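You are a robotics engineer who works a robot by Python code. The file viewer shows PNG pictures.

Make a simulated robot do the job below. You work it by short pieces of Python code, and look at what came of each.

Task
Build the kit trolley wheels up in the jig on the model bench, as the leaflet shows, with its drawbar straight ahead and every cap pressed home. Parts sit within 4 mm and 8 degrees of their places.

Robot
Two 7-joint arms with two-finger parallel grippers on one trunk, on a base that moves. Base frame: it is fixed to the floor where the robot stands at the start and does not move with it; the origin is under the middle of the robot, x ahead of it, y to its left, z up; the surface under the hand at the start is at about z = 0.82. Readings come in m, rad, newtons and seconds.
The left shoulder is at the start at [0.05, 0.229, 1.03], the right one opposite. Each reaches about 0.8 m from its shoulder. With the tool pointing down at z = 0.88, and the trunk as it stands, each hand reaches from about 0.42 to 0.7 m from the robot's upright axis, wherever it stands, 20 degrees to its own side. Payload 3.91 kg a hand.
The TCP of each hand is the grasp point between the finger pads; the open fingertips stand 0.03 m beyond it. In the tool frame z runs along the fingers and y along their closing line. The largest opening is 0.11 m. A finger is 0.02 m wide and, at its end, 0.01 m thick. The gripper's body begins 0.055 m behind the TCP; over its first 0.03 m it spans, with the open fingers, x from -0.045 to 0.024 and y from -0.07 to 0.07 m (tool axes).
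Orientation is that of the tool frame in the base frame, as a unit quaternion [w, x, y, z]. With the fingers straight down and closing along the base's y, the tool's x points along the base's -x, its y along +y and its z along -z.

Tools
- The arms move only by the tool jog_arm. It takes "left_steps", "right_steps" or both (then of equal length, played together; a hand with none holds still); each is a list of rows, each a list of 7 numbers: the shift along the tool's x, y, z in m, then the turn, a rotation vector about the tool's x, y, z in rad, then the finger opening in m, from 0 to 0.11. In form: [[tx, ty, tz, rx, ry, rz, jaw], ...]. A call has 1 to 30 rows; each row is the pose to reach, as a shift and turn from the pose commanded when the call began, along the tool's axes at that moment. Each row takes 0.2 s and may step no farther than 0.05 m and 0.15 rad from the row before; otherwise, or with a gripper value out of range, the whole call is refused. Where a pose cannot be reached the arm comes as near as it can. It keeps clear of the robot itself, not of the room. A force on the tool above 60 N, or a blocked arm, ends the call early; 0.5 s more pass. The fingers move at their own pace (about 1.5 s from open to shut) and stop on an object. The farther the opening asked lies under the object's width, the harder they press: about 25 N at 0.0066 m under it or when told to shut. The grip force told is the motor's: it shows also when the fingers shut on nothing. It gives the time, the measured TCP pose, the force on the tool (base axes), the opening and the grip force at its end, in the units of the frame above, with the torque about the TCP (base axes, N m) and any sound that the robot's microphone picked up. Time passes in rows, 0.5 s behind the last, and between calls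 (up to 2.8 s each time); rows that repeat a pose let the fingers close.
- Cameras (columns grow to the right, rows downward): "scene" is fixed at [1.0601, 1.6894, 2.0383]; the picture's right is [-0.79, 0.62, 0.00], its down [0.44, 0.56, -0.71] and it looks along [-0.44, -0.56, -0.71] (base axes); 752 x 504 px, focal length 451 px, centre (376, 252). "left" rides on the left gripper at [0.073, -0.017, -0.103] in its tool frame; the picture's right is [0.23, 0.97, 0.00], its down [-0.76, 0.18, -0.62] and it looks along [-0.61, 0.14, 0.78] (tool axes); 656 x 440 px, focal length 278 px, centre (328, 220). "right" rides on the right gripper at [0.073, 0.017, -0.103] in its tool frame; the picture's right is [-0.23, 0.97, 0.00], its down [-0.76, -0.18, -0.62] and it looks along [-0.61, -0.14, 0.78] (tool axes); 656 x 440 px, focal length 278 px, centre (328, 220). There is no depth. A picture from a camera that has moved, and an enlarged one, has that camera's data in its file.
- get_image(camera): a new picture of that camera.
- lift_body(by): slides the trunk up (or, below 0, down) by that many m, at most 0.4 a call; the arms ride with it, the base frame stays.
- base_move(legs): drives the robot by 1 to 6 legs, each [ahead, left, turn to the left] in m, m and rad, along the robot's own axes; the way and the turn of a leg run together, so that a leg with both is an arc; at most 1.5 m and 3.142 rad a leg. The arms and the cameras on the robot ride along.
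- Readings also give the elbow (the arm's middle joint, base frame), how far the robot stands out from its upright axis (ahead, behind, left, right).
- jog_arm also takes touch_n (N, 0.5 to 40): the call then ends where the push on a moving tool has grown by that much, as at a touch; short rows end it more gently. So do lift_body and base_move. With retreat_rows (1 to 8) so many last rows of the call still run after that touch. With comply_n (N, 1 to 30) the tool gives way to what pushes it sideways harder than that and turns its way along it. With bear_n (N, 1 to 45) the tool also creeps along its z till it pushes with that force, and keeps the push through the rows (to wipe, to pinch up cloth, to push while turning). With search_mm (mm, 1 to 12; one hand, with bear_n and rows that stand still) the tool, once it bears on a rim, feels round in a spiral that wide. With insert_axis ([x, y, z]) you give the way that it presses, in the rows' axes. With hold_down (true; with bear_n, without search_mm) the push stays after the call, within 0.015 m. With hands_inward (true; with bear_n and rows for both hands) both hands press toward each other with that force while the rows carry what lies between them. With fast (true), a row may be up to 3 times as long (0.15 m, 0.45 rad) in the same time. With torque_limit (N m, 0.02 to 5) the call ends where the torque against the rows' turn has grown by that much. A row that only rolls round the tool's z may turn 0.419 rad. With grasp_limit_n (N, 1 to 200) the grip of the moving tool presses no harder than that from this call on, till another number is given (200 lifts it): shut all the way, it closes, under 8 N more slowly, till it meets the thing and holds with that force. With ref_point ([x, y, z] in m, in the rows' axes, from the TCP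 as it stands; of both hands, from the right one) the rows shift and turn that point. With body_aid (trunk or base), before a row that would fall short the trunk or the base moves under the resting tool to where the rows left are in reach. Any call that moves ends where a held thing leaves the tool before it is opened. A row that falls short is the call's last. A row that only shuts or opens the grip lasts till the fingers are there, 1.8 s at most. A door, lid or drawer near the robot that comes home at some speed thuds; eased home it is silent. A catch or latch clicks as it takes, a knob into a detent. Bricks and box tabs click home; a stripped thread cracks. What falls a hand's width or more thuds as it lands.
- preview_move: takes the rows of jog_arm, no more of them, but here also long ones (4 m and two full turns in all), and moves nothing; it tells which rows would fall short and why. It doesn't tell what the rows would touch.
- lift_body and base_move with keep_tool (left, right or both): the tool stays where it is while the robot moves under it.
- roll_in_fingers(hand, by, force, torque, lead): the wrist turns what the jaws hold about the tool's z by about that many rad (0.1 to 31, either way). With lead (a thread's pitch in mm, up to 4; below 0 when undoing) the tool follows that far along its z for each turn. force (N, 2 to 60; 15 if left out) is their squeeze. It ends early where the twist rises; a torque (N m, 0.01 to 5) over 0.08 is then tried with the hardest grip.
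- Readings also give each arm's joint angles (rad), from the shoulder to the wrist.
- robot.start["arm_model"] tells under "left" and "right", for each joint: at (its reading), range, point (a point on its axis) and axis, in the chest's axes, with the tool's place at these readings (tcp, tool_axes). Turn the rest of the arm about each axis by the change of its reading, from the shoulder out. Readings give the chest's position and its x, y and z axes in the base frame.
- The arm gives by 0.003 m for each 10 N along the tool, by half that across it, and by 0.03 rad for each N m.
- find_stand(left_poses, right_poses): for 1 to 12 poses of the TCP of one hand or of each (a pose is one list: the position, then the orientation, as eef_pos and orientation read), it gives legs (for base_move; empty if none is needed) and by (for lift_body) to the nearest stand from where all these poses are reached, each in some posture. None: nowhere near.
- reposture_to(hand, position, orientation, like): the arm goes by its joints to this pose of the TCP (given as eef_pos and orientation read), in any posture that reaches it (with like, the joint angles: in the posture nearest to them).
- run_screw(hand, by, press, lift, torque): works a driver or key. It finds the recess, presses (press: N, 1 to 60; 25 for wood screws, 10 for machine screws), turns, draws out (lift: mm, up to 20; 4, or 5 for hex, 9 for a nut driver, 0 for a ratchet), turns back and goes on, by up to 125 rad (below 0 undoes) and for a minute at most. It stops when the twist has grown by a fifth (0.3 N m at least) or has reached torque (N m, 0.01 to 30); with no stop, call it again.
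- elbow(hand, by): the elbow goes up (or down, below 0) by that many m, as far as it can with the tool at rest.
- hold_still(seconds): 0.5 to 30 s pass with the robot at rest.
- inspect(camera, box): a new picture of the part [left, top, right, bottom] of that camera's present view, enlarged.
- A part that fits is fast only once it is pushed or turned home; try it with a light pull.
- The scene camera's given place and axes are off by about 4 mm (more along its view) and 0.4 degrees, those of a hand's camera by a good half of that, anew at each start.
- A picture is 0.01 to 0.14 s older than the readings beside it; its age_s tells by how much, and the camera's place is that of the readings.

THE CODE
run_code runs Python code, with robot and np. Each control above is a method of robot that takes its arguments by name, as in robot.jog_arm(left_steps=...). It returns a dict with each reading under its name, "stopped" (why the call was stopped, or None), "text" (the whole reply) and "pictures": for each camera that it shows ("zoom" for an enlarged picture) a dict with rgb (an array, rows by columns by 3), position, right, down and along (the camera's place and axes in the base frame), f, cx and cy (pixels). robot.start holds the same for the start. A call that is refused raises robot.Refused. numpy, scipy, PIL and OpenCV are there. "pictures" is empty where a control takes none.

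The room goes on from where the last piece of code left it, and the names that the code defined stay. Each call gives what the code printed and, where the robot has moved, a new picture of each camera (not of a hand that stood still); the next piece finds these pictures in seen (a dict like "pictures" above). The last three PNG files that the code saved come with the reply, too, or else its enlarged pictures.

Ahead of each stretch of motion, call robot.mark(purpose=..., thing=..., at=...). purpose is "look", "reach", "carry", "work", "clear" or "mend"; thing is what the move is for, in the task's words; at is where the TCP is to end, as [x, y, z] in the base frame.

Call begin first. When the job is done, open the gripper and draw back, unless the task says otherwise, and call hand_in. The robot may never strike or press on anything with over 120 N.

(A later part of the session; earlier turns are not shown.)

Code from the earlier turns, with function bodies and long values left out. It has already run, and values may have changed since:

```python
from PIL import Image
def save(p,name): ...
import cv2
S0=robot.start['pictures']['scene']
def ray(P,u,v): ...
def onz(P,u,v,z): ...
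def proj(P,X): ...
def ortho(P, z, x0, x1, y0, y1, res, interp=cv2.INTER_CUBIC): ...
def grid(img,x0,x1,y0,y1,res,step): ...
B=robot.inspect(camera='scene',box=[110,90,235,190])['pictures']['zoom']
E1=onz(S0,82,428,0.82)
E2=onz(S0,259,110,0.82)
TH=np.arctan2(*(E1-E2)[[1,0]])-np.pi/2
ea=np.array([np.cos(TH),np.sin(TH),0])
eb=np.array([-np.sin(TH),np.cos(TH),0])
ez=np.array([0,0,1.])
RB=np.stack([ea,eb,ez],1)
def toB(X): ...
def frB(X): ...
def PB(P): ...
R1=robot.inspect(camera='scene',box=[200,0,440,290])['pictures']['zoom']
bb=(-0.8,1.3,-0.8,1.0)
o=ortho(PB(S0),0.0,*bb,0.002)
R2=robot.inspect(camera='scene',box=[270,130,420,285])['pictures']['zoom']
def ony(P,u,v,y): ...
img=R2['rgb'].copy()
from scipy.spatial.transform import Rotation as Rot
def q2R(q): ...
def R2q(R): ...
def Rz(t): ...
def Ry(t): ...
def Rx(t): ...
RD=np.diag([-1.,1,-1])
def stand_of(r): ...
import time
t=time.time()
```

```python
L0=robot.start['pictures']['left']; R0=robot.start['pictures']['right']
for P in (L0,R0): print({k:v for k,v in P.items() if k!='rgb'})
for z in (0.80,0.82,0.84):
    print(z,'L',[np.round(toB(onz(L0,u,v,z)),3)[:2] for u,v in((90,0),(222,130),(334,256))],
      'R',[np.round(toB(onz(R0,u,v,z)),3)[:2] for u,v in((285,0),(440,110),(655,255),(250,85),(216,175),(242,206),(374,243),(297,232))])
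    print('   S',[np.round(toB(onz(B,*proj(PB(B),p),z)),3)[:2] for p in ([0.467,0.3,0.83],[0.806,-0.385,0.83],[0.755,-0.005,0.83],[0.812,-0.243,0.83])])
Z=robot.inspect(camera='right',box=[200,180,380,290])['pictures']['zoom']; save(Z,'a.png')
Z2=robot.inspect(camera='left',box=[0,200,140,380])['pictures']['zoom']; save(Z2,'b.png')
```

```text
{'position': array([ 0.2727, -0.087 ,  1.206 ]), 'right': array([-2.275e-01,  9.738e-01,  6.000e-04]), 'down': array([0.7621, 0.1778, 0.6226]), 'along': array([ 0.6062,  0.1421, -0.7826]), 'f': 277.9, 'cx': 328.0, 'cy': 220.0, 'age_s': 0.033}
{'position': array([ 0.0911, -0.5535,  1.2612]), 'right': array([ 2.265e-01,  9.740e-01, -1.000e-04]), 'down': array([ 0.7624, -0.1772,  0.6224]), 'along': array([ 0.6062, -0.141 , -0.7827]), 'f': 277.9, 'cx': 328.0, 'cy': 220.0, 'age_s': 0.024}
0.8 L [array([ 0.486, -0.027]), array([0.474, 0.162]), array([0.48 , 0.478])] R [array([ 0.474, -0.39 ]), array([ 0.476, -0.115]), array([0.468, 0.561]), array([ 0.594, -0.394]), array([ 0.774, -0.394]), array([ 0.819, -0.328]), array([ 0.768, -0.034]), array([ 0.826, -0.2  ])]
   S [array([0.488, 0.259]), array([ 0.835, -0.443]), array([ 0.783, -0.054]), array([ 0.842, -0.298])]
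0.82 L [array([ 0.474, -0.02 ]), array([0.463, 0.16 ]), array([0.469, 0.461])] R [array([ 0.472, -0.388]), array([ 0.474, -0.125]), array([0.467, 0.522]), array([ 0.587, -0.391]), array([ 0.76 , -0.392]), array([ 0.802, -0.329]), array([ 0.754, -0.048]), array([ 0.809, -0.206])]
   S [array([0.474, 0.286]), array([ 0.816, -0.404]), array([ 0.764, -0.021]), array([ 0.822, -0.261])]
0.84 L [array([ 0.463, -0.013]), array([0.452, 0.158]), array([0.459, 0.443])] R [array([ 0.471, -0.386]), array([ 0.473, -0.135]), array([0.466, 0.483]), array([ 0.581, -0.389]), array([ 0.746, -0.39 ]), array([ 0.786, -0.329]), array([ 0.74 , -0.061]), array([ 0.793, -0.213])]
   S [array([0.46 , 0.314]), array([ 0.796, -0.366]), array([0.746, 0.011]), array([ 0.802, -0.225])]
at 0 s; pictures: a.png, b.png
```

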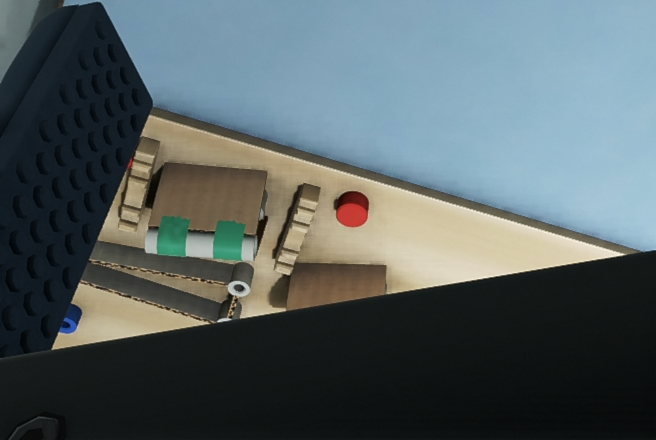

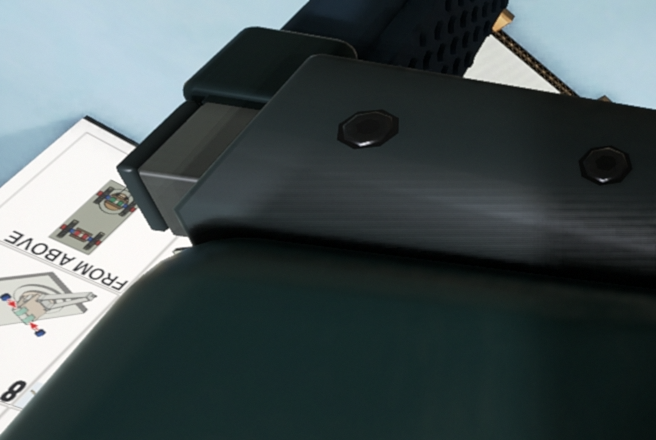

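```python
lib=r'''
import numpy as np, cv2, pickle
from PIL import Image
from scipy.spatial.transform import Rotation as Rot
from scipy.optimize import least_squares
D=np.radians
def unit(v): v=np.asarray(v,float); return v/np.linalg.norm(v)
def rv(R): return Rot.from_matrix(R).as_rotvec()
def RV(v): return Rot.from_rotvec(v).as_matrix()
RF=np.diag([1.,-1,-1])   # tool down, camera on the far side
def ori(yaw,tilt,roll=0):
    # tool leans (tip forward) by tilt toward heading yaw; camera on top/far side
    return Rz(D(yaw))@Ry(-D(tilt))@RF@Rz(D(roll))
def meas(r,h): return toB(r[h+'_eef_pos']), RB.T@q2R(r[h+'_orientation'])
def basepose(r):
    x,y,t=r['robot x, y, heading']; p=toB([x,y,0]); return np.array([p[0],p[1],t-TH])
def show(r,hs=('right',)):
    print('t=%.1f'%r['time_s'],'stopped:',r['stopped'])
    for h in hs:
        p,R=meas(r,h); c=CMD[h]
        print(' ',h,'p',np.round(p,4),'dcmd',np.round((p-c[0])*1000,1),np.round(np.degrees(rv(R@c[1].T)),2),'F',np.round(toB(r[h+'_force']),1),'T',np.round(toB(r[h+'_ft_torque']),2),'w',r[h+'_width'],'g',r[h+'_grasp_force'])
        print('    elbow',np.round(toB(r[h+'_elbow']),3),'q',np.round(r[h+'_joint angles'],2),'chest z',r['chest position'][2])
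    ex=[l for l in r['text'].split('\n') if not any(l.startswith(k) for k in ('time_s','left_','right_','trunk travel','robot x','stands out','chest '))]
    if ex: print('  ',' | '.join(ex))
def sync(r,hs=('left','right')):
    for h in hs: CMD[h]=list(meas(r,h))
def path(h,wps,v=0.04,w=0.12,blend=0.04,ease=True,start=None,n=None):
    # wps: list of (p,R,jaw); returns list of poses, corners rounded
    p0,R0_=CMD[h] if start is None else start[:2]
    K=[(np.array(p0),R0_,JAW[h])]
    for x in wps:
        K.append((K[-1][0] if x[0] is None else np.array(x[0],float),K[-1][1] if x[1] is None else x[1],K[-1][2] if (len(x)<3 or x[2] is None) else x[2]))
    Ls=[max(np.linalg.norm(b[0]-a[0])/v,np.linalg.norm(rv(b[1]@a[1].T))/w,1e-3) for a,b in zip(K,K[1:])]
    S=np.r_[0,np.cumsum(Ls)]
    def raw(s):
        s=min(max(s,0),S[-1]); i=min(np.searchsorted(S,s,side='right')-1,len(Ls)-1); t=(s-S[i])/Ls[i]
        a,b=K[i],K[i+1]
        return a[0]+(b[0]-a[0])*t, RV(rv(b[1]@a[1].T)*t)@a[1], b[2]
    def at(s):
        hw=min(blend/v,s,S[-1]-s)
        p,R,j=raw(s)
        if hw>1e-6 and len(K)>2:
            X=[raw(s+u*hw) for u in np.linspace(-1,1,9)]
            p=np.mean([x[0] for x in X],0); R=RV(np.mean([rv(x[1]@R.T) for x in X],0))@R
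        return p,R,j
    T=S[-1]
    if ease and T>0.6:
        N=n or int(np.ceil(T+2)); wt=np.ones(N)
        if N>=5: wt[0]=wt[-1]=0.33; wt[1]=wt[-2]=0.72
        elif N>=3: wt[0]=wt[-1]=0.55
    else:
        N=n or max(1,int(np.ceil(T))); wt=np.ones(N)
    ss=np.cumsum(wt)/wt.sum()*T
    return [at(s) for s in ss]
def rows(h,poses):
    p0,R0_=CMD[h]
    return [[float(x) for x in np.r_[R0_.T@(p-p0),rv(R0_.T@R),j]] for p,R,j in poses]
def prev(**pp):
    r=robot.preview_move(**{h+'_steps':rows(h,p[:30]) for h,p in pp.items()}); return r['text']
def run(gain=0.25,quiet=False,opts={},**pp):
    global LAST
    n=max(len(p) for p in pp.values())
    pp={h:p+[p[-1]]*(n-len(p)) for h,p in pp.items()}
    for i in range(0,n,30):
        r=robot.jog_arm(**{h+'_steps':rows(h,p[i:i+30]) for h,p in pp.items()},**opts)
        LAST=r
        for h,p in pp.items():
            e=p[i:i+30][-1]; CMD[h]=[e[0].copy(),e[1].copy()]; JAW[h]=e[2]
        if not quiet or r['stopped']: show(r,tuple(pp))
        for h in pp:
            m=meas(r,h); c=CMD[h]
            far=np.linalg.norm(m[0]-c[0])>0.006
            g=1 if (r['stopped'] or far or 'bear_n' in opts or 'comply_n' in opts) else gain
            CMD[h]=[c[0]+g*(m[0]-c[0]),RV(g*rv(m[1]@c[1].T))@c[1]]
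        LOG.append({k:v for k,v in r.items() if k!='pictures'})
        if r['stopped']: break
    return r
def mark(purpose,thing,p): robot.mark(purpose=purpose,thing=thing,at=[float(x) for x in frB(p)])
def drive(a,b,hd,**kw):
    global LAST
    c=basepose(LAST); d=Rz(-c[2])@np.array([a-c[0],b-c[1],0]); t=D(hd)-c[2]
    if abs(t)>1e-4:
        M=np.array([[np.sin(t),-(1-np.cos(t))],[1-np.cos(t),np.sin(t)]])/t; d=np.linalg.solve(M,d[:2])
    r=robot.base_move(legs=[[float(d[0]),float(d[1]),float(t)]],**kw); LAST=r; sync(r)
    c=basepose(r); print('base',np.round(c[:2],4),round(np.degrees(c[2]),2)); show(r,('left','right')); return r
def pic(cam,box=None):
    P=robot.get_image(camera=cam)['pictures'][cam] if box is None else robot.inspect(camera=cam,box=[int(x) for x in box])['pictures']['zoom']
    Q=PB(P)
    if cam!='scene': Q['tcp']=meas(LAST,cam)
    Q['cam']=cam
    return Q
def zoom(cam,u,v,k=6):
    W,H=(752,504) if cam=='scene' else (656,440)
    w,h=W/k,H/k; l=min(max(u-w/2,0),W-w); t=min(max(v-h/2,0),H-h)
    return pic(cam,[round(l),round(t),round(l+w),round(t+h)])
'''
open('lib.py','w').write(lib); exec(lib)
np.set_printoptions(suppress=True,linewidth=160)
LAST=robot.start; CMD={}; JAW={'left':0.11,'right':0.11}; LOG=[]; sync(LAST)
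print(CMD, basepose(LAST))
# own arm model
AM=robot.start['arm_model']
def fk(h,q):
    m=AM[h]; R=np.eye(3); t=np.zeros(3); pts=[]
    for i in range(7):
        pt=np.array(m['point'][i]); pts.append(R@pt+t)
        Ri=RV(unit(m['axis'][i])*(q[i]-m['at'][i])); t=R@(pt-Ri@pt)+t; R=R@Ri
    return R@np.array(m['tcp'])+t, R@np.array(m['tool_axes']).T, pts
def ik(h,p,R,stand,q0,cz=1.03,wq=0.003):
    Rb=Rz(D(stand[2])); pc=Rb.T@(np.array(p)-[stand[0],stand[1],cz]); Rc=Rb.T@R
    lo,hi=np.array(AM[h]['range']).T
    def f(q):
        a,b,_=fk(h,q); return np.r_[a-pc,0.2*rv(b@Rc.T),wq*(q-q0)]
    s=least_squares(f,np.clip(q0,lo+0.03,hi-0.03),bounds=(lo+0.02,hi-0.02))
    el=Rb@fk(h,s.x)[2][3]+[stand[0],stand[1],cz]
    return s.x,np.linalg.norm(s.fun[:6]),el
def iktrack(h,poses,stand,q0,cz=1.03,every=4):
    q=np.array(q0)
    for i,(p,R,j) in enumerate(poses):
        q,e,el=ik(h,p,R,stand,q,cz)
        if i%every==0 or i==len(poses)-1 or e>0.002: print(i,np.round(p,3),'err %.4f'%e,np.round(q,2),'elbow',np.round(el,2))
    return q
st=(0.16,0.04,55)
def after(h,st):
    c=basepose(LAST); Rr=Rz(D(st[2])-c[2]); p,R=CMD[h]
    return Rr@(p-[c[0],c[1],0])+[st[0],st[1],0],Rr@R
print(after('right',st)[0],after('left',st)[0])
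pr=path('right',[([0.85,-0.10,1.04],ori(0,33))],start=after('right',st)); print(len(pr)); iktrack('right',pr,st,AM['right']['at'])
pl=path('left',[([0.50,0.50,0.97],ori(-25,65))],start=after('left',st)); print(len(pl)); iktrack('left',pl,st,AM['left']['at'])
```

```text
{'left': [array([0.30002373, 0.1850838 , 1.1035    ]), array([[-0.72850963, -0.68503401, -0.00145839],
       [-0.68503265,  0.72851109, -0.00136861],
       [ 0.002     ,  0.000002  , -0.999998  ]])], 'right': [array([ 0.51012272, -0.30373847,  1.1593    ]), array([[-0.72987969, -0.68357562,  0.        ],
       [-0.68357562,  0.72987969,  0.        ],
       [ 0.        ,  0.        , -1.        ]])]} [-0.00052261  0.0034838   0.75065039]
[ 0.72333074 -0.15442906  1.1593    ] [0.41626005 0.280078   1.1035    ]
21
0 [ 0.726 -0.153  1.157] err 0.0000 [2.45 0.14 1.2  1.46 0.71 1.77 1.23] elbow [0.54 0.07 1.27]
4 [ 0.75  -0.143  1.134] err 0.0000 [2.43 0.07 1.32 1.54 0.71 1.56 0.9 ] elbow [0.52 0.09 1.27]
8 [ 0.777 -0.131  1.109] err 0.0000 [2.45 0.01 1.44 1.64 0.72 1.31 0.52] elbow [0.51 0.1  1.27]
12 [ 0.803 -0.12   1.084] err 0.0000 [ 2.51 -0.01  1.59  1.73  0.76  1.05  0.11] elbow [0.49 0.09 1.28]
16 [ 0.83  -0.109  1.059] err 0.0000 [ 2.64  0.03  1.76  1.79  0.77  0.79 -0.35] elbow [0.49 0.06 1.3 ]
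20 [ 0.85 -0.1   1.04] err 0.0000 [ 2.77  0.13  1.89  1.8   0.74  0.63 -0.7 ] elbow [0.49 0.01 1.31]
19
0 [0.418 0.284 1.101] err 0.0000 [ 2.03 -0.01 -1.24  1.38 -1.13  1.93 -1.56] elbow [0.18 0.43 1.17]
4 [0.436 0.332 1.072] err 0.0000 [ 1.88  0.14 -1.25  1.37 -1.11  1.75 -1.38] elbow [0.15 0.47 1.13]
8 [0.456 0.384 1.041] err 0.0000 [ 1.72  0.28 -1.23  1.37 -1.11  1.53 -1.19] elbow [0.12 0.5  1.08]
12 [0.475 0.435 1.009] err 0.0000 [ 1.56  0.39 -1.21  1.37 -1.1   1.26 -1.01] elbow [0.09 0.51 1.03]
16 [0.495 0.486 0.978] err 0.0000 [ 1.41  0.47 -1.19  1.37 -1.11  0.97 -0.81] elbow [0.06 0.51 0.99]
18 [0.5  0.5  0.97] err 0.0000 [ 1.37  0.48 -1.19  1.37 -1.12  0.88 -0.75] elbow [0.06 0.51 0.98]
at 0 s; pictures: none, as the robot has not moved
```

```python
START_R=PB(R0); START_R['tcp']=meas(robot.start,'right')
mark('reach','grey disc',[0.72,-0.155,1.16])
r=drive(0.155,0.04,55)
pr=path('right',[([0.85,-0.10,1.04],ori(0,33))])
pl=path('left',[([0.50,0.50,0.97],ori(-25,65))],n=len(pr))
print(prev(right=pr,left=pl))
```

```text
base [0.1532 0.0369] 54.87
t=1.8 stopped: None
  left p [0.4098 0.2797 1.1036] dcmd [0. 0. 0.] [0. 0. 0.] F [ 0.3 -0.4  0.9] T [-0.01 -0.04  0.02] w 0.1102 g 0.2
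    elbow [0.172 0.417 1.175] q [ 2.04 -0.01 -1.24  1.38 -1.13  1.94 -1.59] chest z 1.03
  right p [ 0.7187 -0.1568  1.159 ] dcmd [0. 0. 0.] [0. 0. 0.] F [-0.8  0.5 -0.6] T [-0.01  0.01  0.  ] w 0.11 g 0.0
    elbow [0.533 0.065 1.268] q [2.45 0.14 1.19 1.46 0.71 1.79 1.26] chest z 1.03
every row is in reach
at 2 s; pictures: scene, right, left
```

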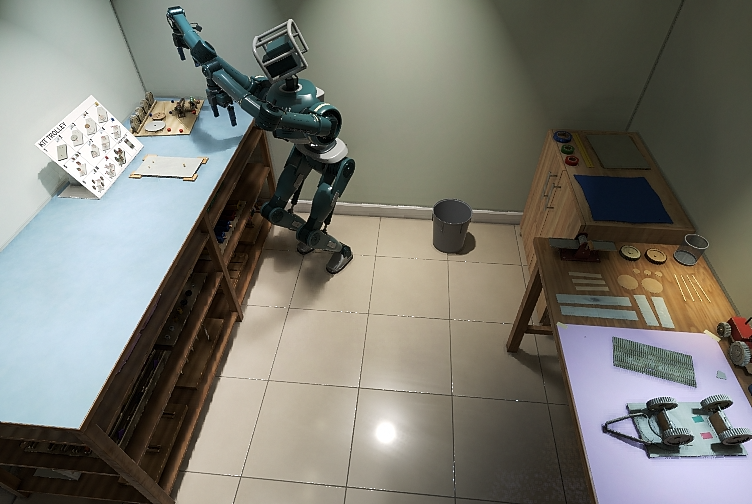

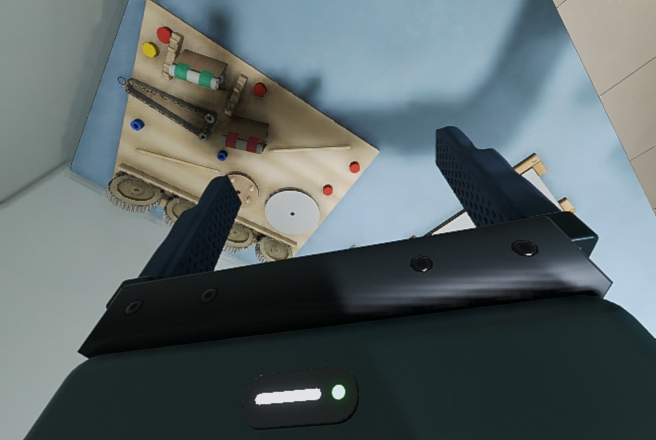

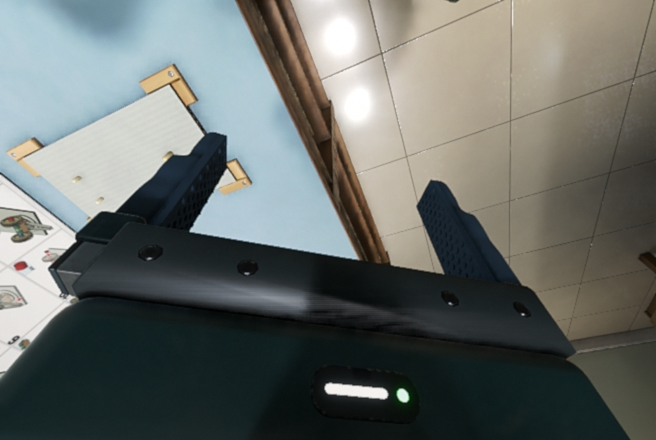

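```python
lib2=r'''
def mosaic(cam,box,k=4):
    # stitched enlarged picture of box at scale k
    W,H=(752,504) if cam=='scene' else (656,440)
    f0,cx0,cy0=(450.9,376,252) if cam=='scene' else (277.9,328,220)
    l,t,r_,b=[int(x) for x in box]; w,h=int(W/k),int(H/k)
    out=np.zeros(((b-t)*k,(r_-l)*k,3),np.uint8); P=None
    F=f0*k; CX=(cx0-l)*k; CY=(cy0-t)*k
    nx=int(np.ceil(max(r_-l-w,0)/(w-6)))+1; ny=int(np.ceil(max(b-t-h,0)/(h-6)))+1
    for y in np.linspace(t,max(b-h,t),ny):
        for x in np.linspace(l,max(r_-w,l),nx):
            x_=min(int(round(x)),W-w); y_=min(int(round(y)),H-h)
            P=pic(cam,[x_,y_,x_+w,y_+h]); s=F/P['f']
            M=np.array([[s,0,CX-0.5-s*(P['cx']-0.5)],[0,s,CY-0.5-s*(P['cy']-0.5)]])
            im=cv2.warpAffine(P['rgb'],M,out.shape[1::-1],flags=cv2.INTER_CUBIC,borderMode=cv2.BORDER_REPLICATE)
            m=cv2.warpAffine(np.full(P['rgb'].shape[:2],255,np.uint8),M,out.shape[1::-1])>200
            out[m]=im[m]
    Q=dict(P); Q.update(rgb=out,f=F,cx=CX,cy=CY); return Q
def crop(P,u,v,w,h=None,k=1):
    h=h or w; l=int(round(u-w/2)); t=int(round(v-h/2))
    M=np.array([[k,0,-l*k+(k-1)/2],[0,k,-t*k+(k-1)/2]],float)
    Q=dict(P); Q.update(rgb=cv2.warpAffine(P['rgb'],M,(int(w*k),int(h*k)),flags=cv2.INTER_CUBIC),f=P['f']*k,cx=(P['cx']-l)*k,cy=(P['cy']-t)*k); return Q
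def gam(im,g=0.6): return (255*(im/255.)**g).astype('uint8')
def tri(obs):
    A=np.zeros((3,3)); b=np.zeros(3)
    for P,u,v in obs:
        d=ray(P,u,v); M=np.eye(3)-np.outer(d,d); w=1/(1+(P['cam']=='scene')*100); A+=w*M; b+=w*M@P['position']
    X=np.linalg.solve(A,b)
    return X,[round(1000*float(np.linalg.norm(np.cross(X-P['position'],ray(P,u,v)))),2) for P,u,v in obs]
def sv(im,name): Image.fromarray(im['rgb'] if isinstance(im,dict) else im).save(name)
'''
open('lib2.py','w').write(lib2); exec(lib2)
V={}
t=time.time()
V['r1']=mosaic('right',[90,0,390,270],5); sv(V['r1'],'a.png')
V['l1']=mosaic('left',[0,50,270,240],5); sv(V['l1'],'b.png')
print(time.time()-t)
```

```text
16.85283398628235
at 2 s; pictures: a.png, b.png
```

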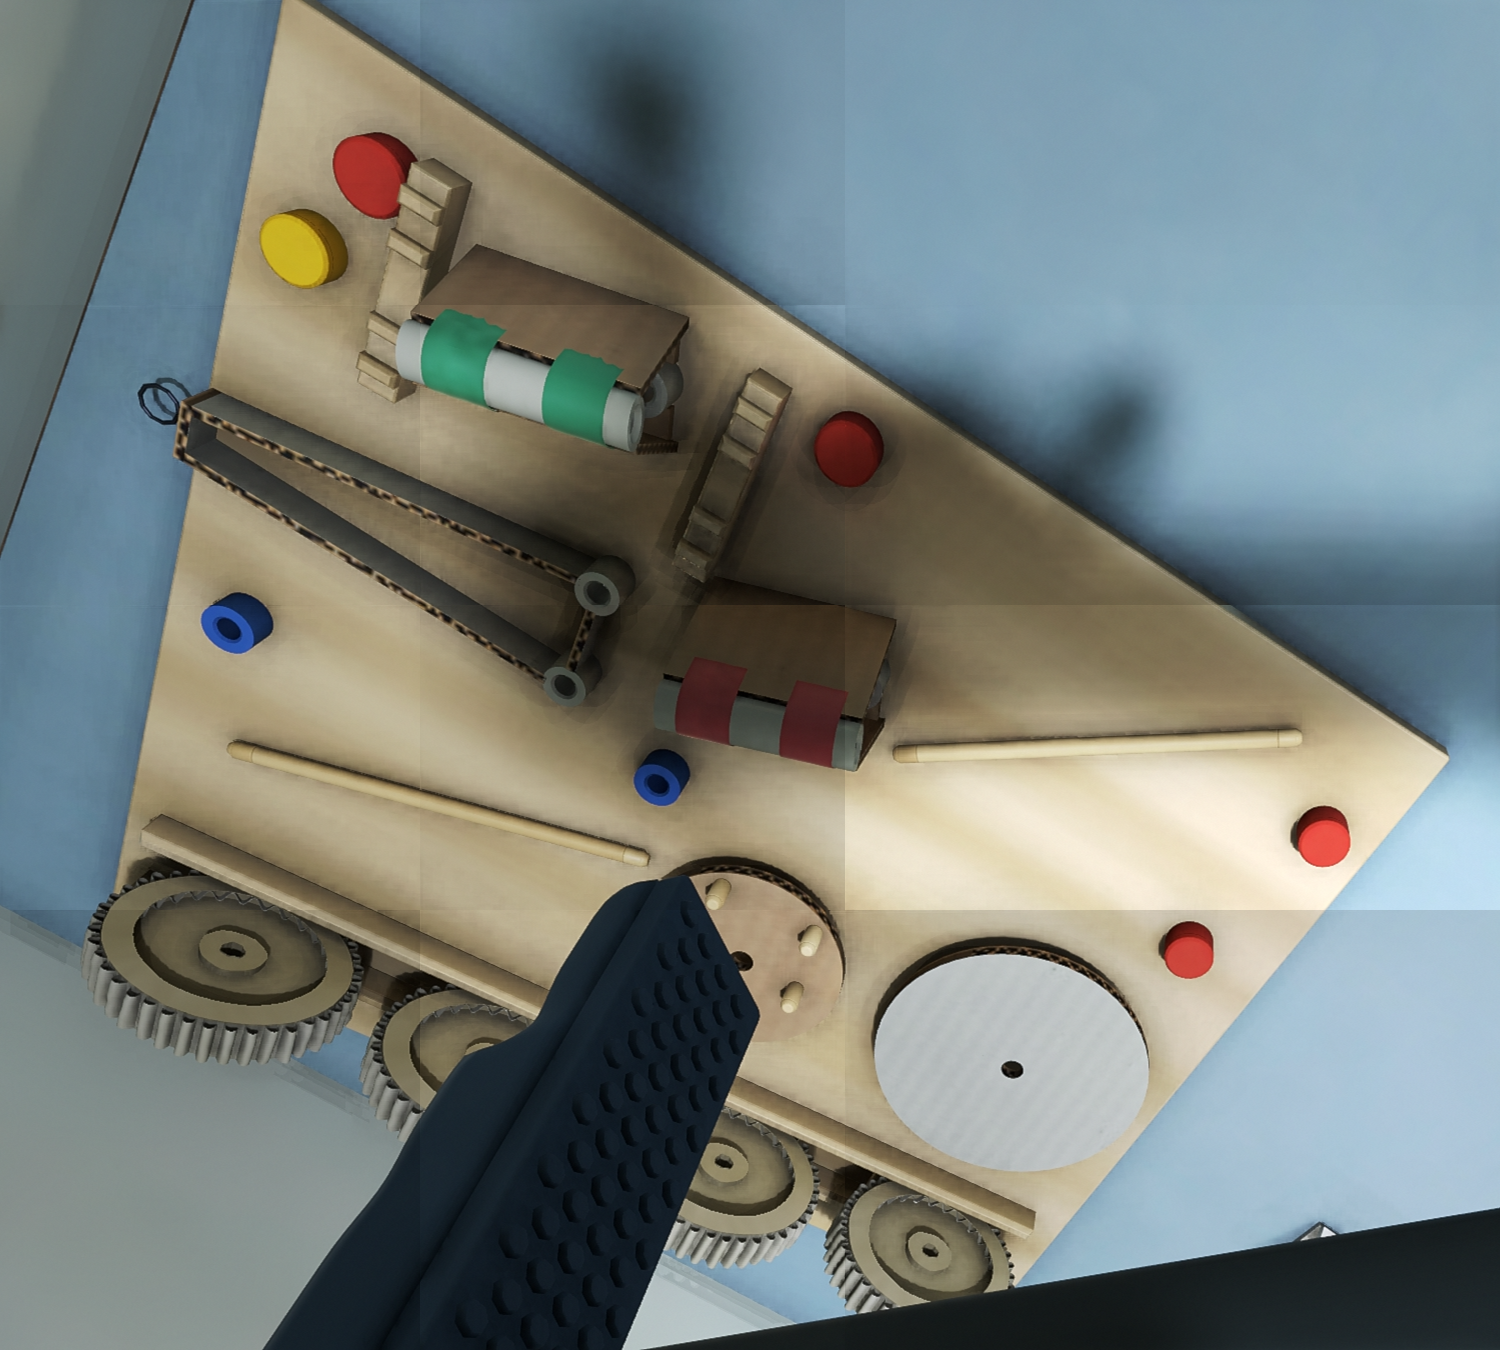

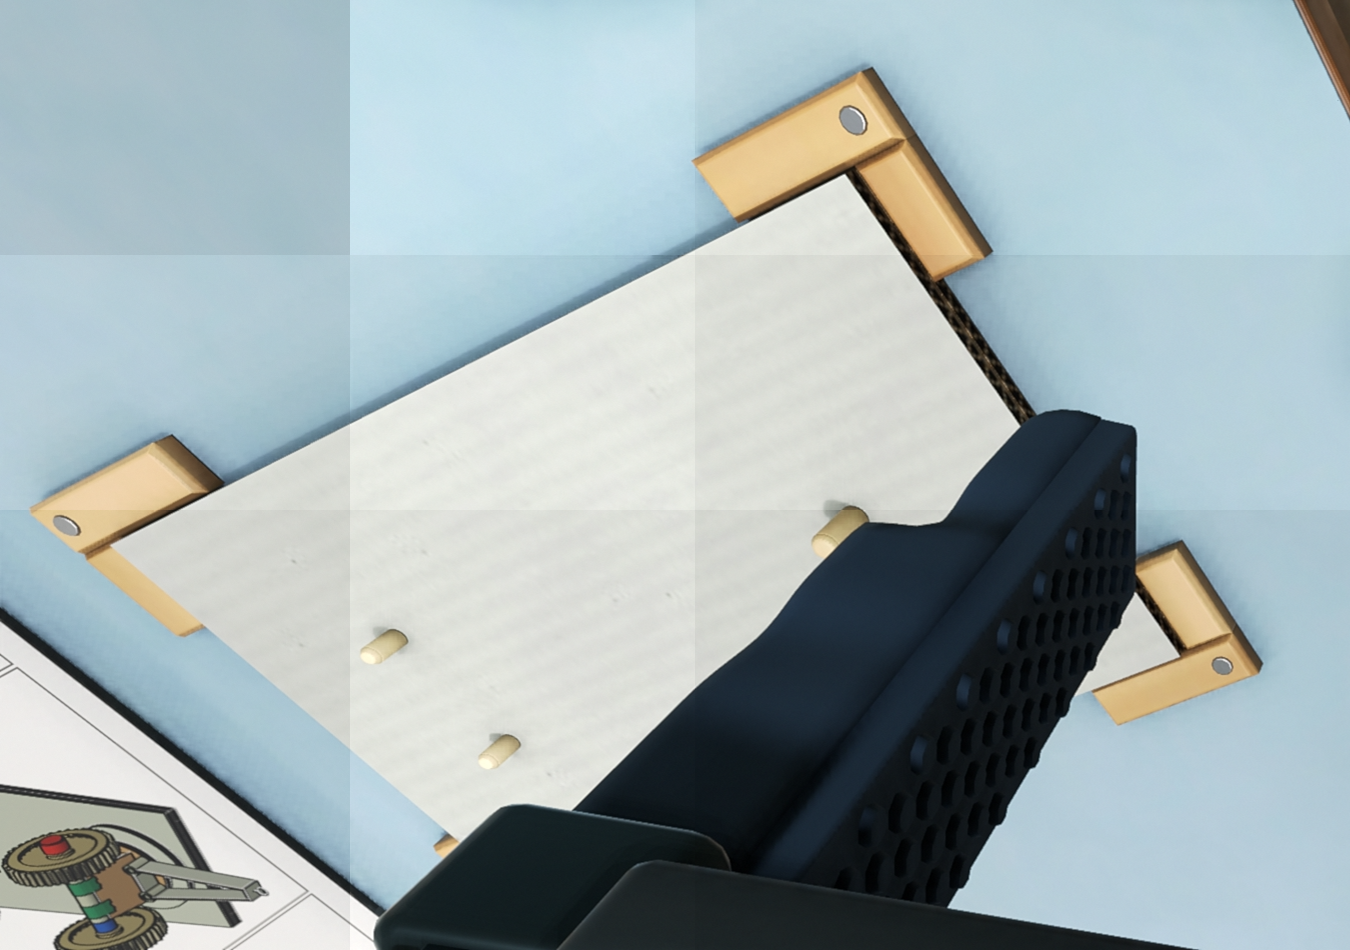

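```python
mark('reach','grey disc',[0.85,-0.10,1.04])
r=run(right=pr,left=pl)
V['r2']=mosaic('right',[100,0,560,280],4); sv(V['r2'],'a.png')
```

```text
t=6.5 stopped: None
  right p [ 0.8483 -0.0997  1.0412] dcmd [-1.7  0.3  1.2] [ 0.28 -0.25 -0.02] F [-0.5 -0.5  0.5] T [ 0.01 -0.    0.02] w 0.11 g 0.0
    elbow [0.489 0.014 1.309] q [ 2.74  0.12  1.88  1.79  0.79  0.65 -0.72] chest z 1.0298
  left p [0.5002 0.5006 0.9697] dcmd [ 0.2  0.6 -0.3] [-0.18 -0.12 -0.38] F [ 0.1 -0.2  0.3] T [-0.02 -0.01  0.  ] w 0.1102 g 0.1
    elbow [0.055 0.514 1.006] q [ 1.46  0.48 -1.32  1.33 -0.98  0.83 -0.82] chest z 1.0298
   left joints allow a turn about the tool's z of: [2.269, -4.887] | right joints allow a turn about the tool's z of: [4.014, -2.618]
at 7 s; pictures: scene, right, left, a.png
```

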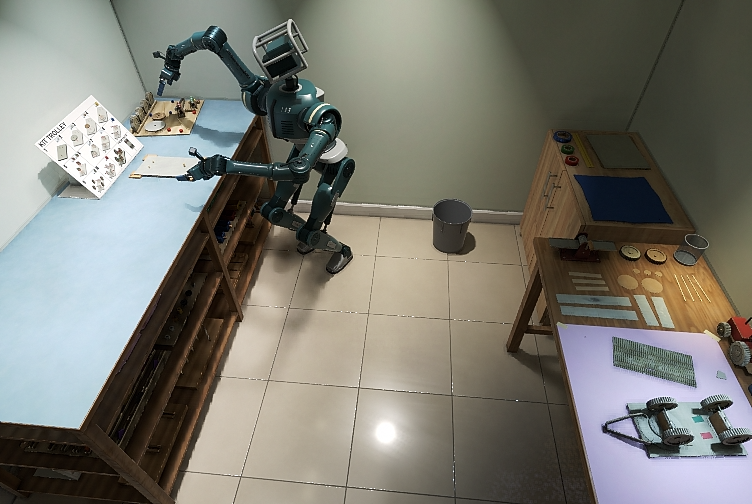

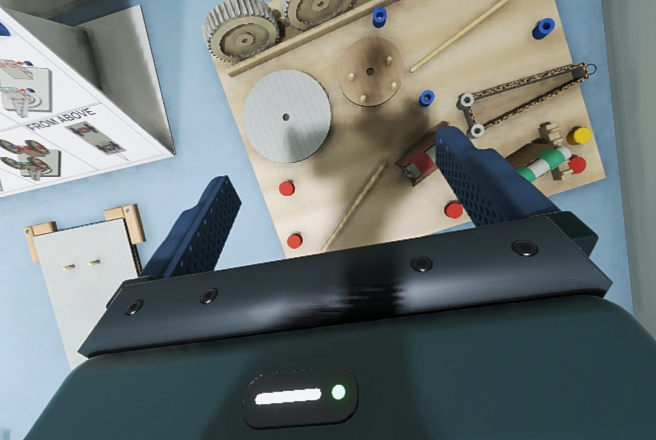

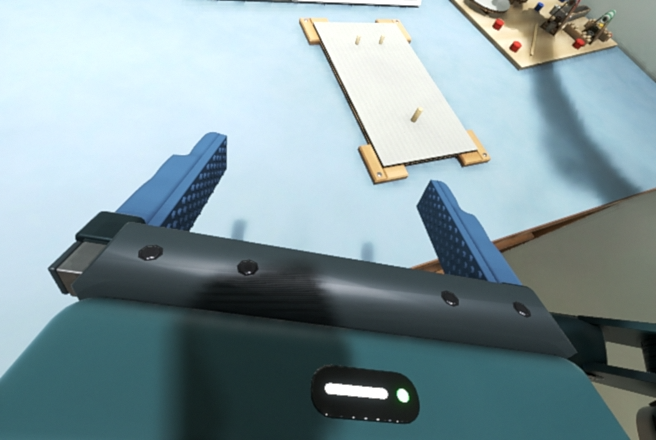

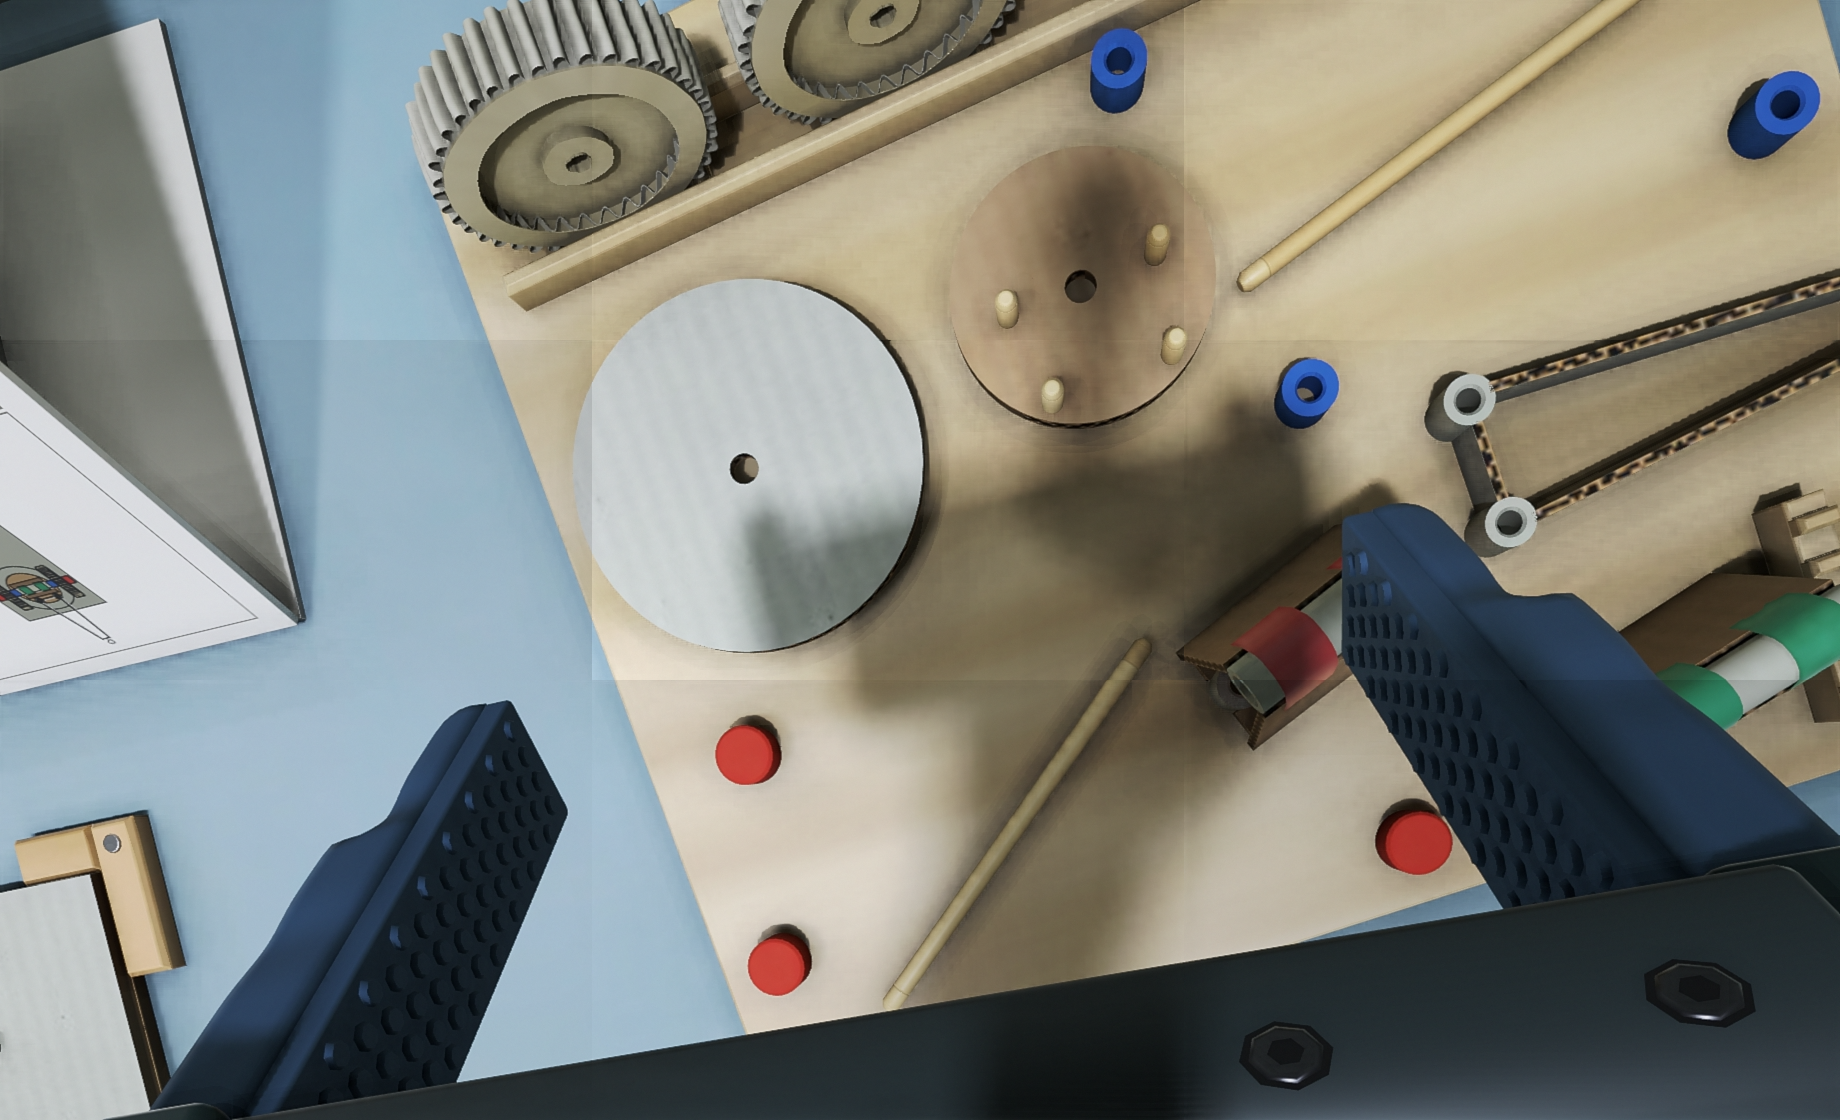

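```python
V['r2b']=mosaic('right',[400,0,656,240],5); sv(V['r2b'],'a.png')
V['r2c']=mosaic('right',[0,190,170,380],5); sv(V['r2c'],'b.png')
V['l2']=mosaic('left',[285,0,630,200],5); sv(V['l2'],'c.png')
```

```text
at 7 s; pictures: a.png, b.png, c.png
```

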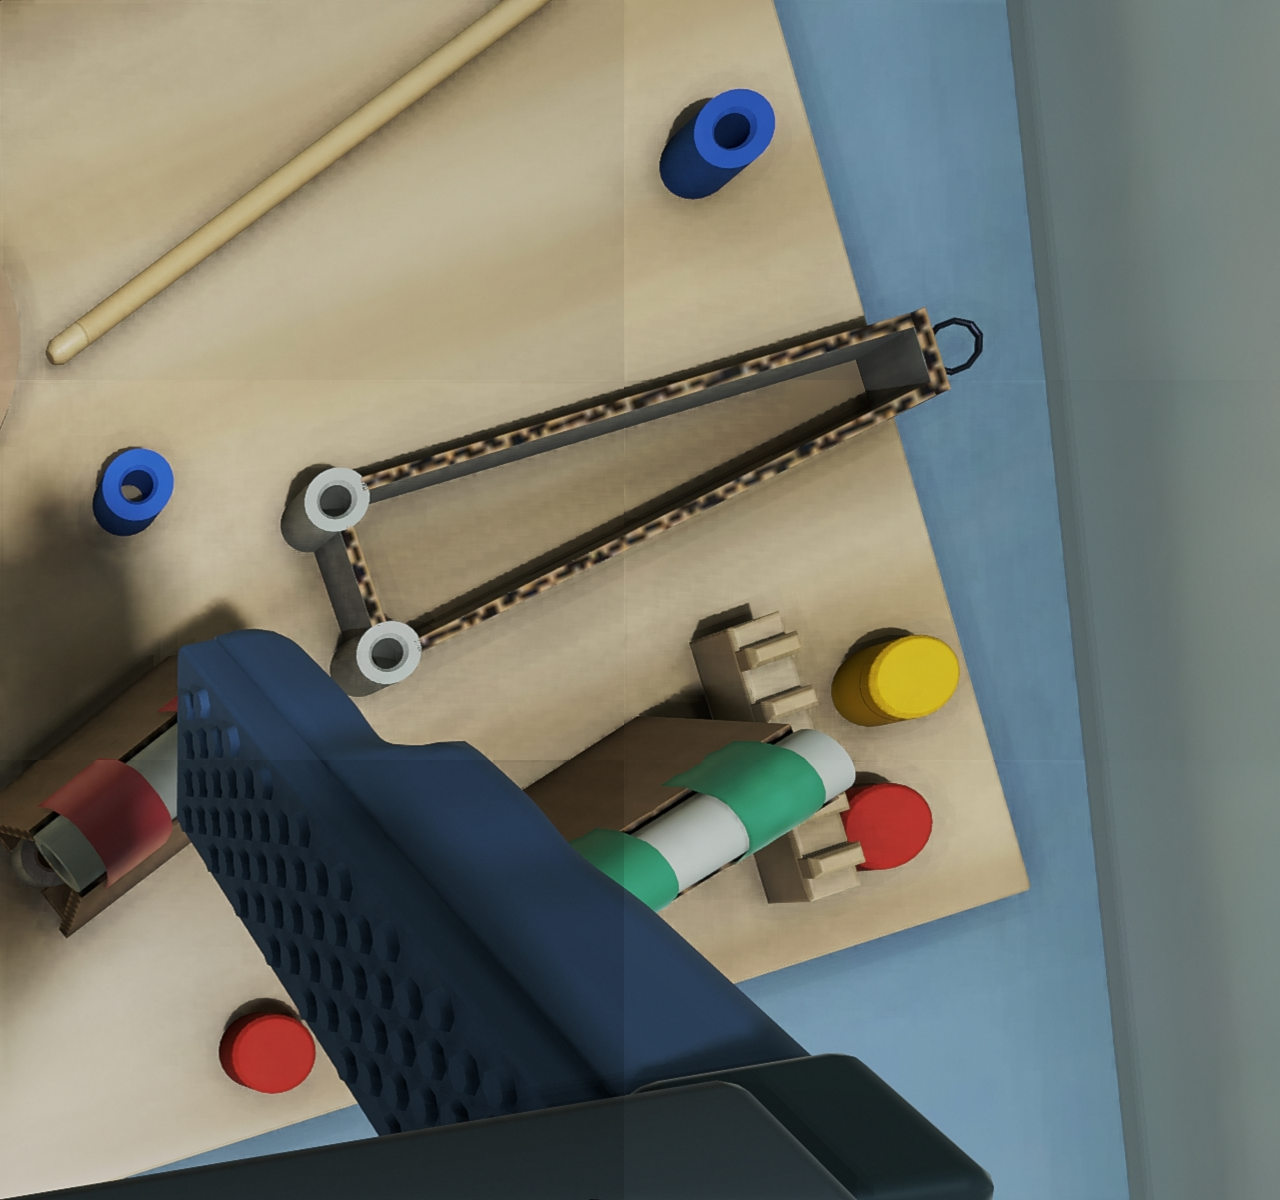

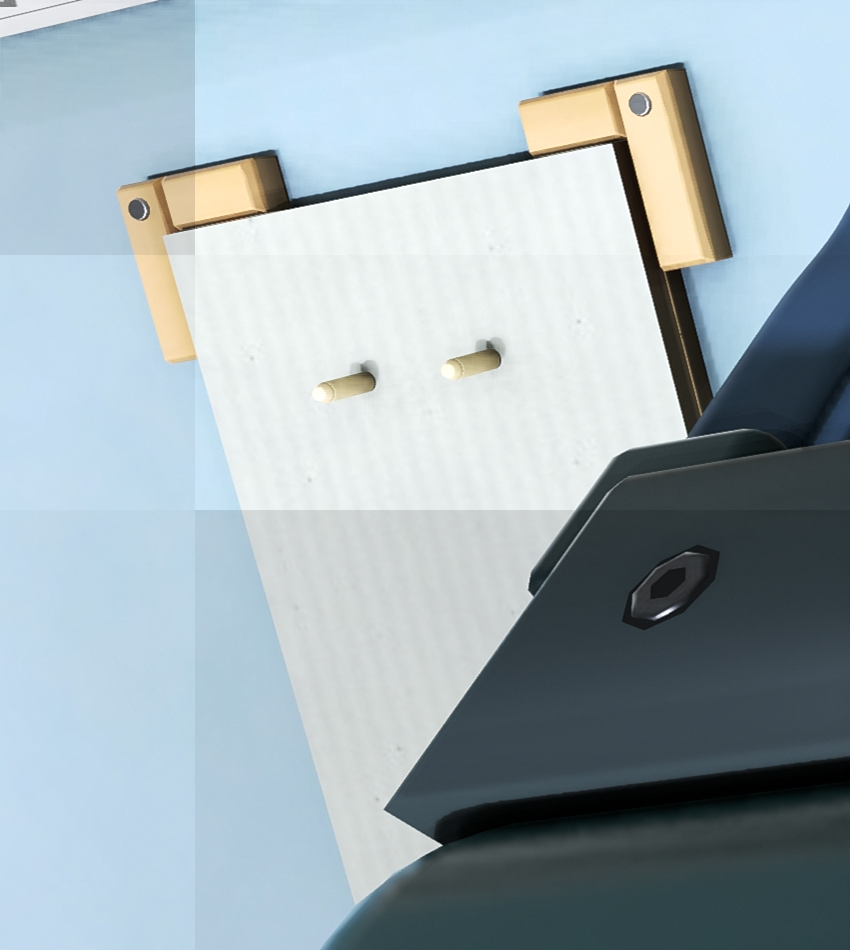

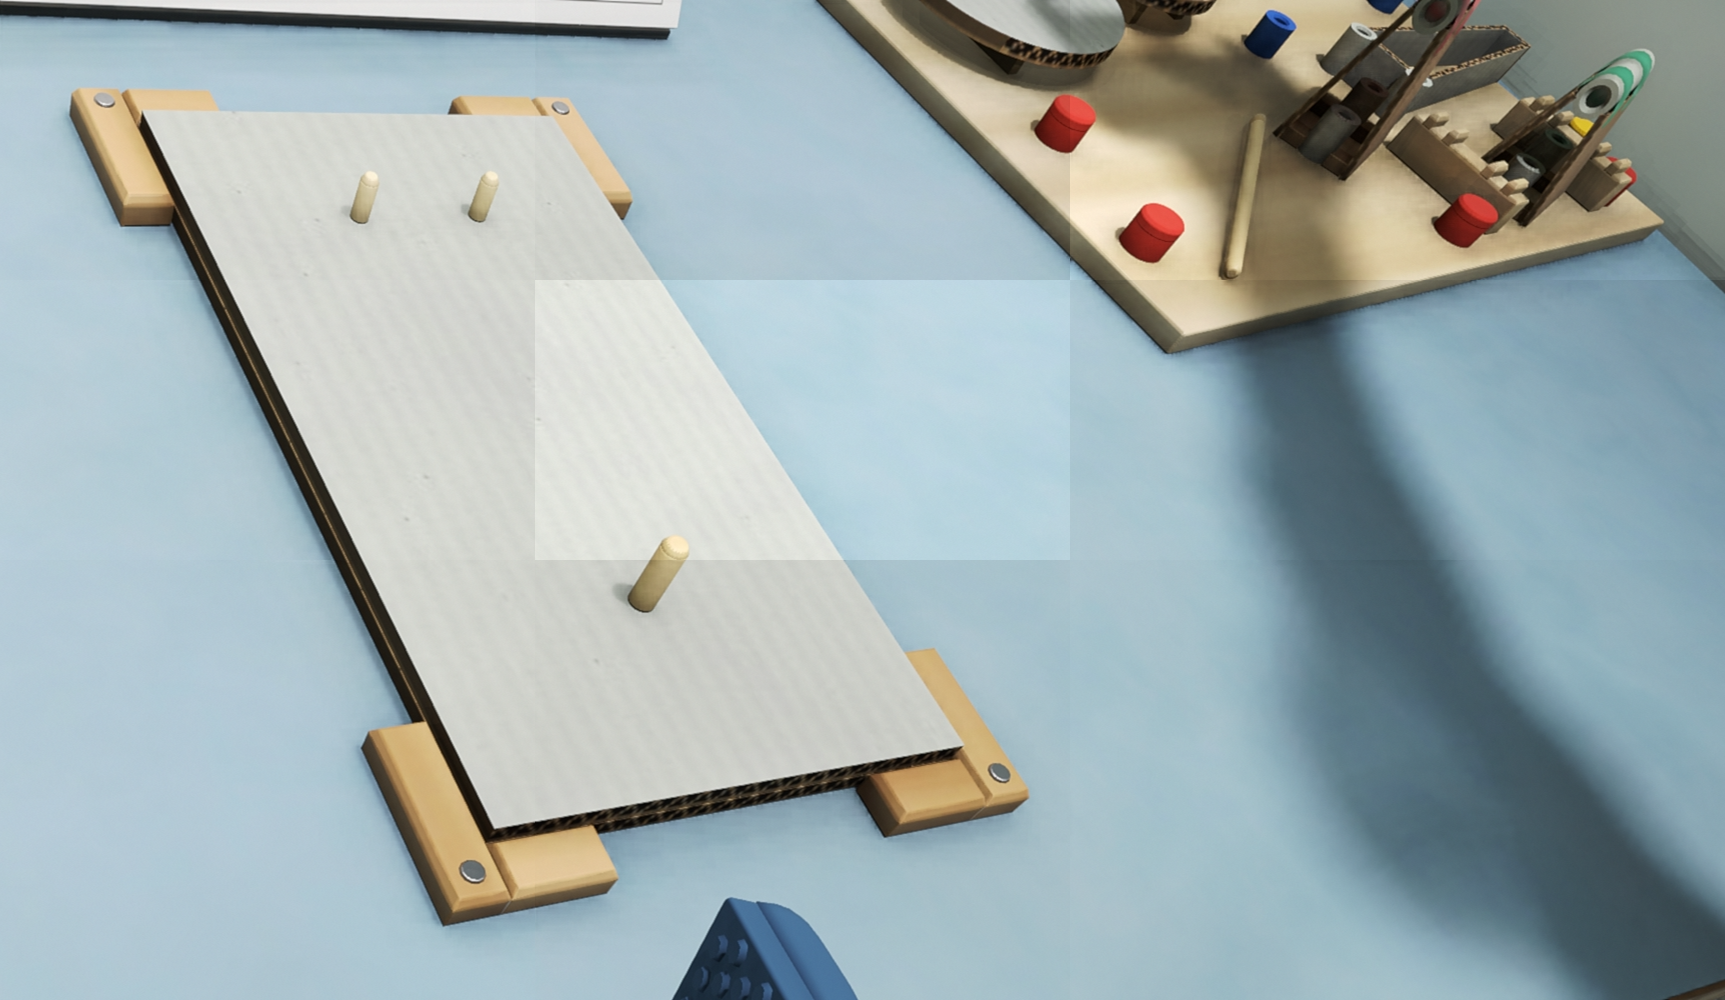

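```python
lib3=r'''
from scipy.ndimage import map_coordinates, gaussian_filter1d, gaussian_filter
def onplane(P,u,v,X0,n):
    d=ray(P,u,v); return P['position']+d*((np.asarray(X0)-P['position'])@n)/(d@n)
def basis(n):
    n=unit(n); e1=unit(np.cross(n,[0,0,1.]) if abs(n[2])<0.9 else np.cross([0,1.,0],n)); return e1,np.cross(n,e1)
def samp(P,uv):
    return np.stack([map_coordinates(P['rgb'][...,c].astype(float),[uv[...,1]-0.5,uv[...,0]-0.5],order=1,mode='nearest') for c in range(3)],-1)
def circ(P,X,r,n=(0,0,1),win=0.0012,arc=None,fixr=False,pol=0,it=3):
    # fits a circle lying in the plane (X,n); returns centre, radius, rms, edge points
    X=np.array(X,float); e1,e2=basis(n)
    th=np.linspace(0,2*np.pi,120,endpoint=False)
    dirs=np.cos(th)[:,None]*e1+np.sin(th)[:,None]*e2
    if arc is not None: dirs=dirs[arc(dirs)]
    for k in range(it):
        w=win if k==0 else max(win*0.5,min(win,0.0005))
        s=np.linspace(-w,w,41)
        pts=X+(r+s)[None,:,None]*dirs[:,None,:]
        I=samp(P,proj(P,pts)); I=np.sqrt(I+4)
        G=gaussian_filter1d(I,1.5,axis=1,order=1)
        g=np.linalg.norm(G,axis=2) if pol==0 else pol*G.sum(2)
        j=np.argmax(g[:,1:-1],1)+1; ii=np.arange(len(dirs))
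        a,b,c=g[ii,j-1],g[ii,j],g[ii,j+1]; off=np.clip(0.5*(a-c)/(a-2*b+c-1e-9),-1,1)
        rr=r+s[j]+off*(s[1]-s[0]); E=np.stack([rr*(dirs@e1),rr*(dirs@e2)],1)
        wt=np.sqrt(np.clip(b/np.percentile(b,70),0.02,1))
        f=lambda x:wt*(np.hypot(E[:,0]-x[0],E[:,1]-x[1])-(r if fixr else x[2]))*1000
        o=least_squares(f,[0,0,r],loss='cauchy',f_scale=0.12,x_scale=1e-3)
        Ep=X+E[:,:1]*e1+E[:,1:]*e2
        X=X+o.x[0]*e1+o.x[1]*e2
        if not fixr: r=o.x[2]
    return X,r,float(np.median(abs(o.fun))),Ep
def drawc(P,X,r,n=(0,0,1),col=(0,255,0),im=None,N=24):
    e1,e2=basis(n); th=np.linspace(0,2*np.pi,N,endpoint=False)
    uv=proj(P,X+r*(np.cos(th)[:,None]*e1+np.sin(th)[:,None]*e2))
    for u,v in uv: cv2.circle(im,(int((u-0.5)*16),int((v-0.5)*16)),16,col,-1,cv2.LINE_AA,4)
def drawp(P,X,im,col=(255,0,255),s=5):
    u,v=proj(P,X)-0.5
    cv2.line(im,(int((u-s)*16),int(v*16)),(int((u+s)*16),int(v*16)),col,1,cv2.LINE_AA,4); cv2.line(im,(int(u*16),int((v-s)*16)),(int(u*16),int((v+s)*16)),col,1,cv2.LINE_AA,4)
def drawl(P,A,B_,im,col=(255,255,0)):
    a=proj(P,A)-0.5; b=proj(P,B_)-0.5; cv2.line(im,tuple((a*16).astype(int)),tuple((b*16).astype(int)),col,1,cv2.LINE_AA,4)
def tile(ims,nc=5):
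    h=max(i.shape[0] for i in ims); w=max(i.shape[1] for i in ims); nr=-(-len(ims)//nc); o=np.zeros((nr*h,min(nc,len(ims))*w,3),np.uint8)
    for k,i in enumerate(ims): o[k//nc*h:k//nc*h+i.shape[0],k%nc*w:k%nc*w+i.shape[1]]=i
    return o
def thumb(P,X,size,px=240):
    u,v=proj(P,X); d=(np.asarray(X)-P['position'])@P['along']; w=size*P['f']/d
    Q=crop(P,u,v,w,w,px/w); Q['rgb']=cv2.resize(Q['rgb'],(px,px)) if Q['rgb'].shape[0]!=px and abs(Q['rgb'].shape[0]-px)>1 else Q['rgb']; return Q
'''
open('lib3.py','w').write(lib3); exec(lib3)
V['r2f']=V['r2']
cl={ # name: radius, {view:(u,v)}
'grey':(0.052,{'r1':(1012,1069),'r2':(744,468)}),
'brownh':(0.004,{'r1':(742,961),'r2':(1080,286)}),
'red1':(0.009,{'r1':(1189,955),'r2':(745,756),'l2':(1073,108)}),
'red2':(0.009,{'r1':(1324,842),'r2':(777,967),'l2':(1162,218)}),
'red3':(0.009,{'r1':(848,452),'r2b':(274,1053),'l2':(1479,207)}),
'yel':(0.009,{'r1':(297,250),'r2b':(914,677)}),
'blueA':(0.007,{'r1':(659,783),'r2b':(138,484),'l2':(1281,19)}),
'blueC':(0.007,{'r1':(229,629),'r2b':(735,128)}),
'dbF':(0.006,{'r1':(598,591),'r2b':(389,652)}),
'dbR':(0.006,{'r1':(565,686),'r2b':(337,499)}),
'sFR':(0.004,{'l1':(853,120),'l2':(999,772)}),
'sFL':(0.004,{'l1':(1221,665),'l2':(472,871)}),
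'sRR':(0.004,{'l1':(66,525),'l2':(560,107),'r2c':(639,104)}),
'sRL':(0.004,{'l2':(104,100),'r2c':(138,209)}),
}
for k,(r_,o) in cl.items():
    X,e=tri([(V[n],*uv) for n,uv in o.items()]); print(k,np.round(X,4),e)
```

```text
grey [ 0.961  -0.0365  0.8141] [1.7, 1.7]
brownh [ 0.9848 -0.146   0.8212] [2.97, 2.97]
red1 [ 0.8692 -0.0251  0.8342] [5.78, 3.47, 2.93]
red2 [ 0.8037 -0.0215  0.8344] [5.46, 3.59, 2.73]
red3 [ 0.8068 -0.2125  0.8348] [5.42, 3.72, 2.54]
yel [ 0.8634 -0.354   0.8241] [3.12, 3.12]
blueA [ 0.9358 -0.2026  0.8354] [5.56, 3.92, 2.12]
blueC [ 0.9821 -0.3316  0.8257] [3.6, 3.6]
dbF [ 0.8921 -0.2502  0.8257] [2.98, 2.98]
dbR [ 0.9269 -0.2438  0.8266] [3.09, 3.09]
sFR [0.5899 0.2062 0.8288] [1.36, 1.36]
sFL [0.5903 0.3722 0.829 ] [1.22, 1.22]
sRR [0.8859 0.203  0.824 ] [3.08, 2.75, 1.86]
sRL [0.8878 0.3684 0.8249] [0.62, 0.62]
at 7 s; pictures: none, as the robot has not moved
```

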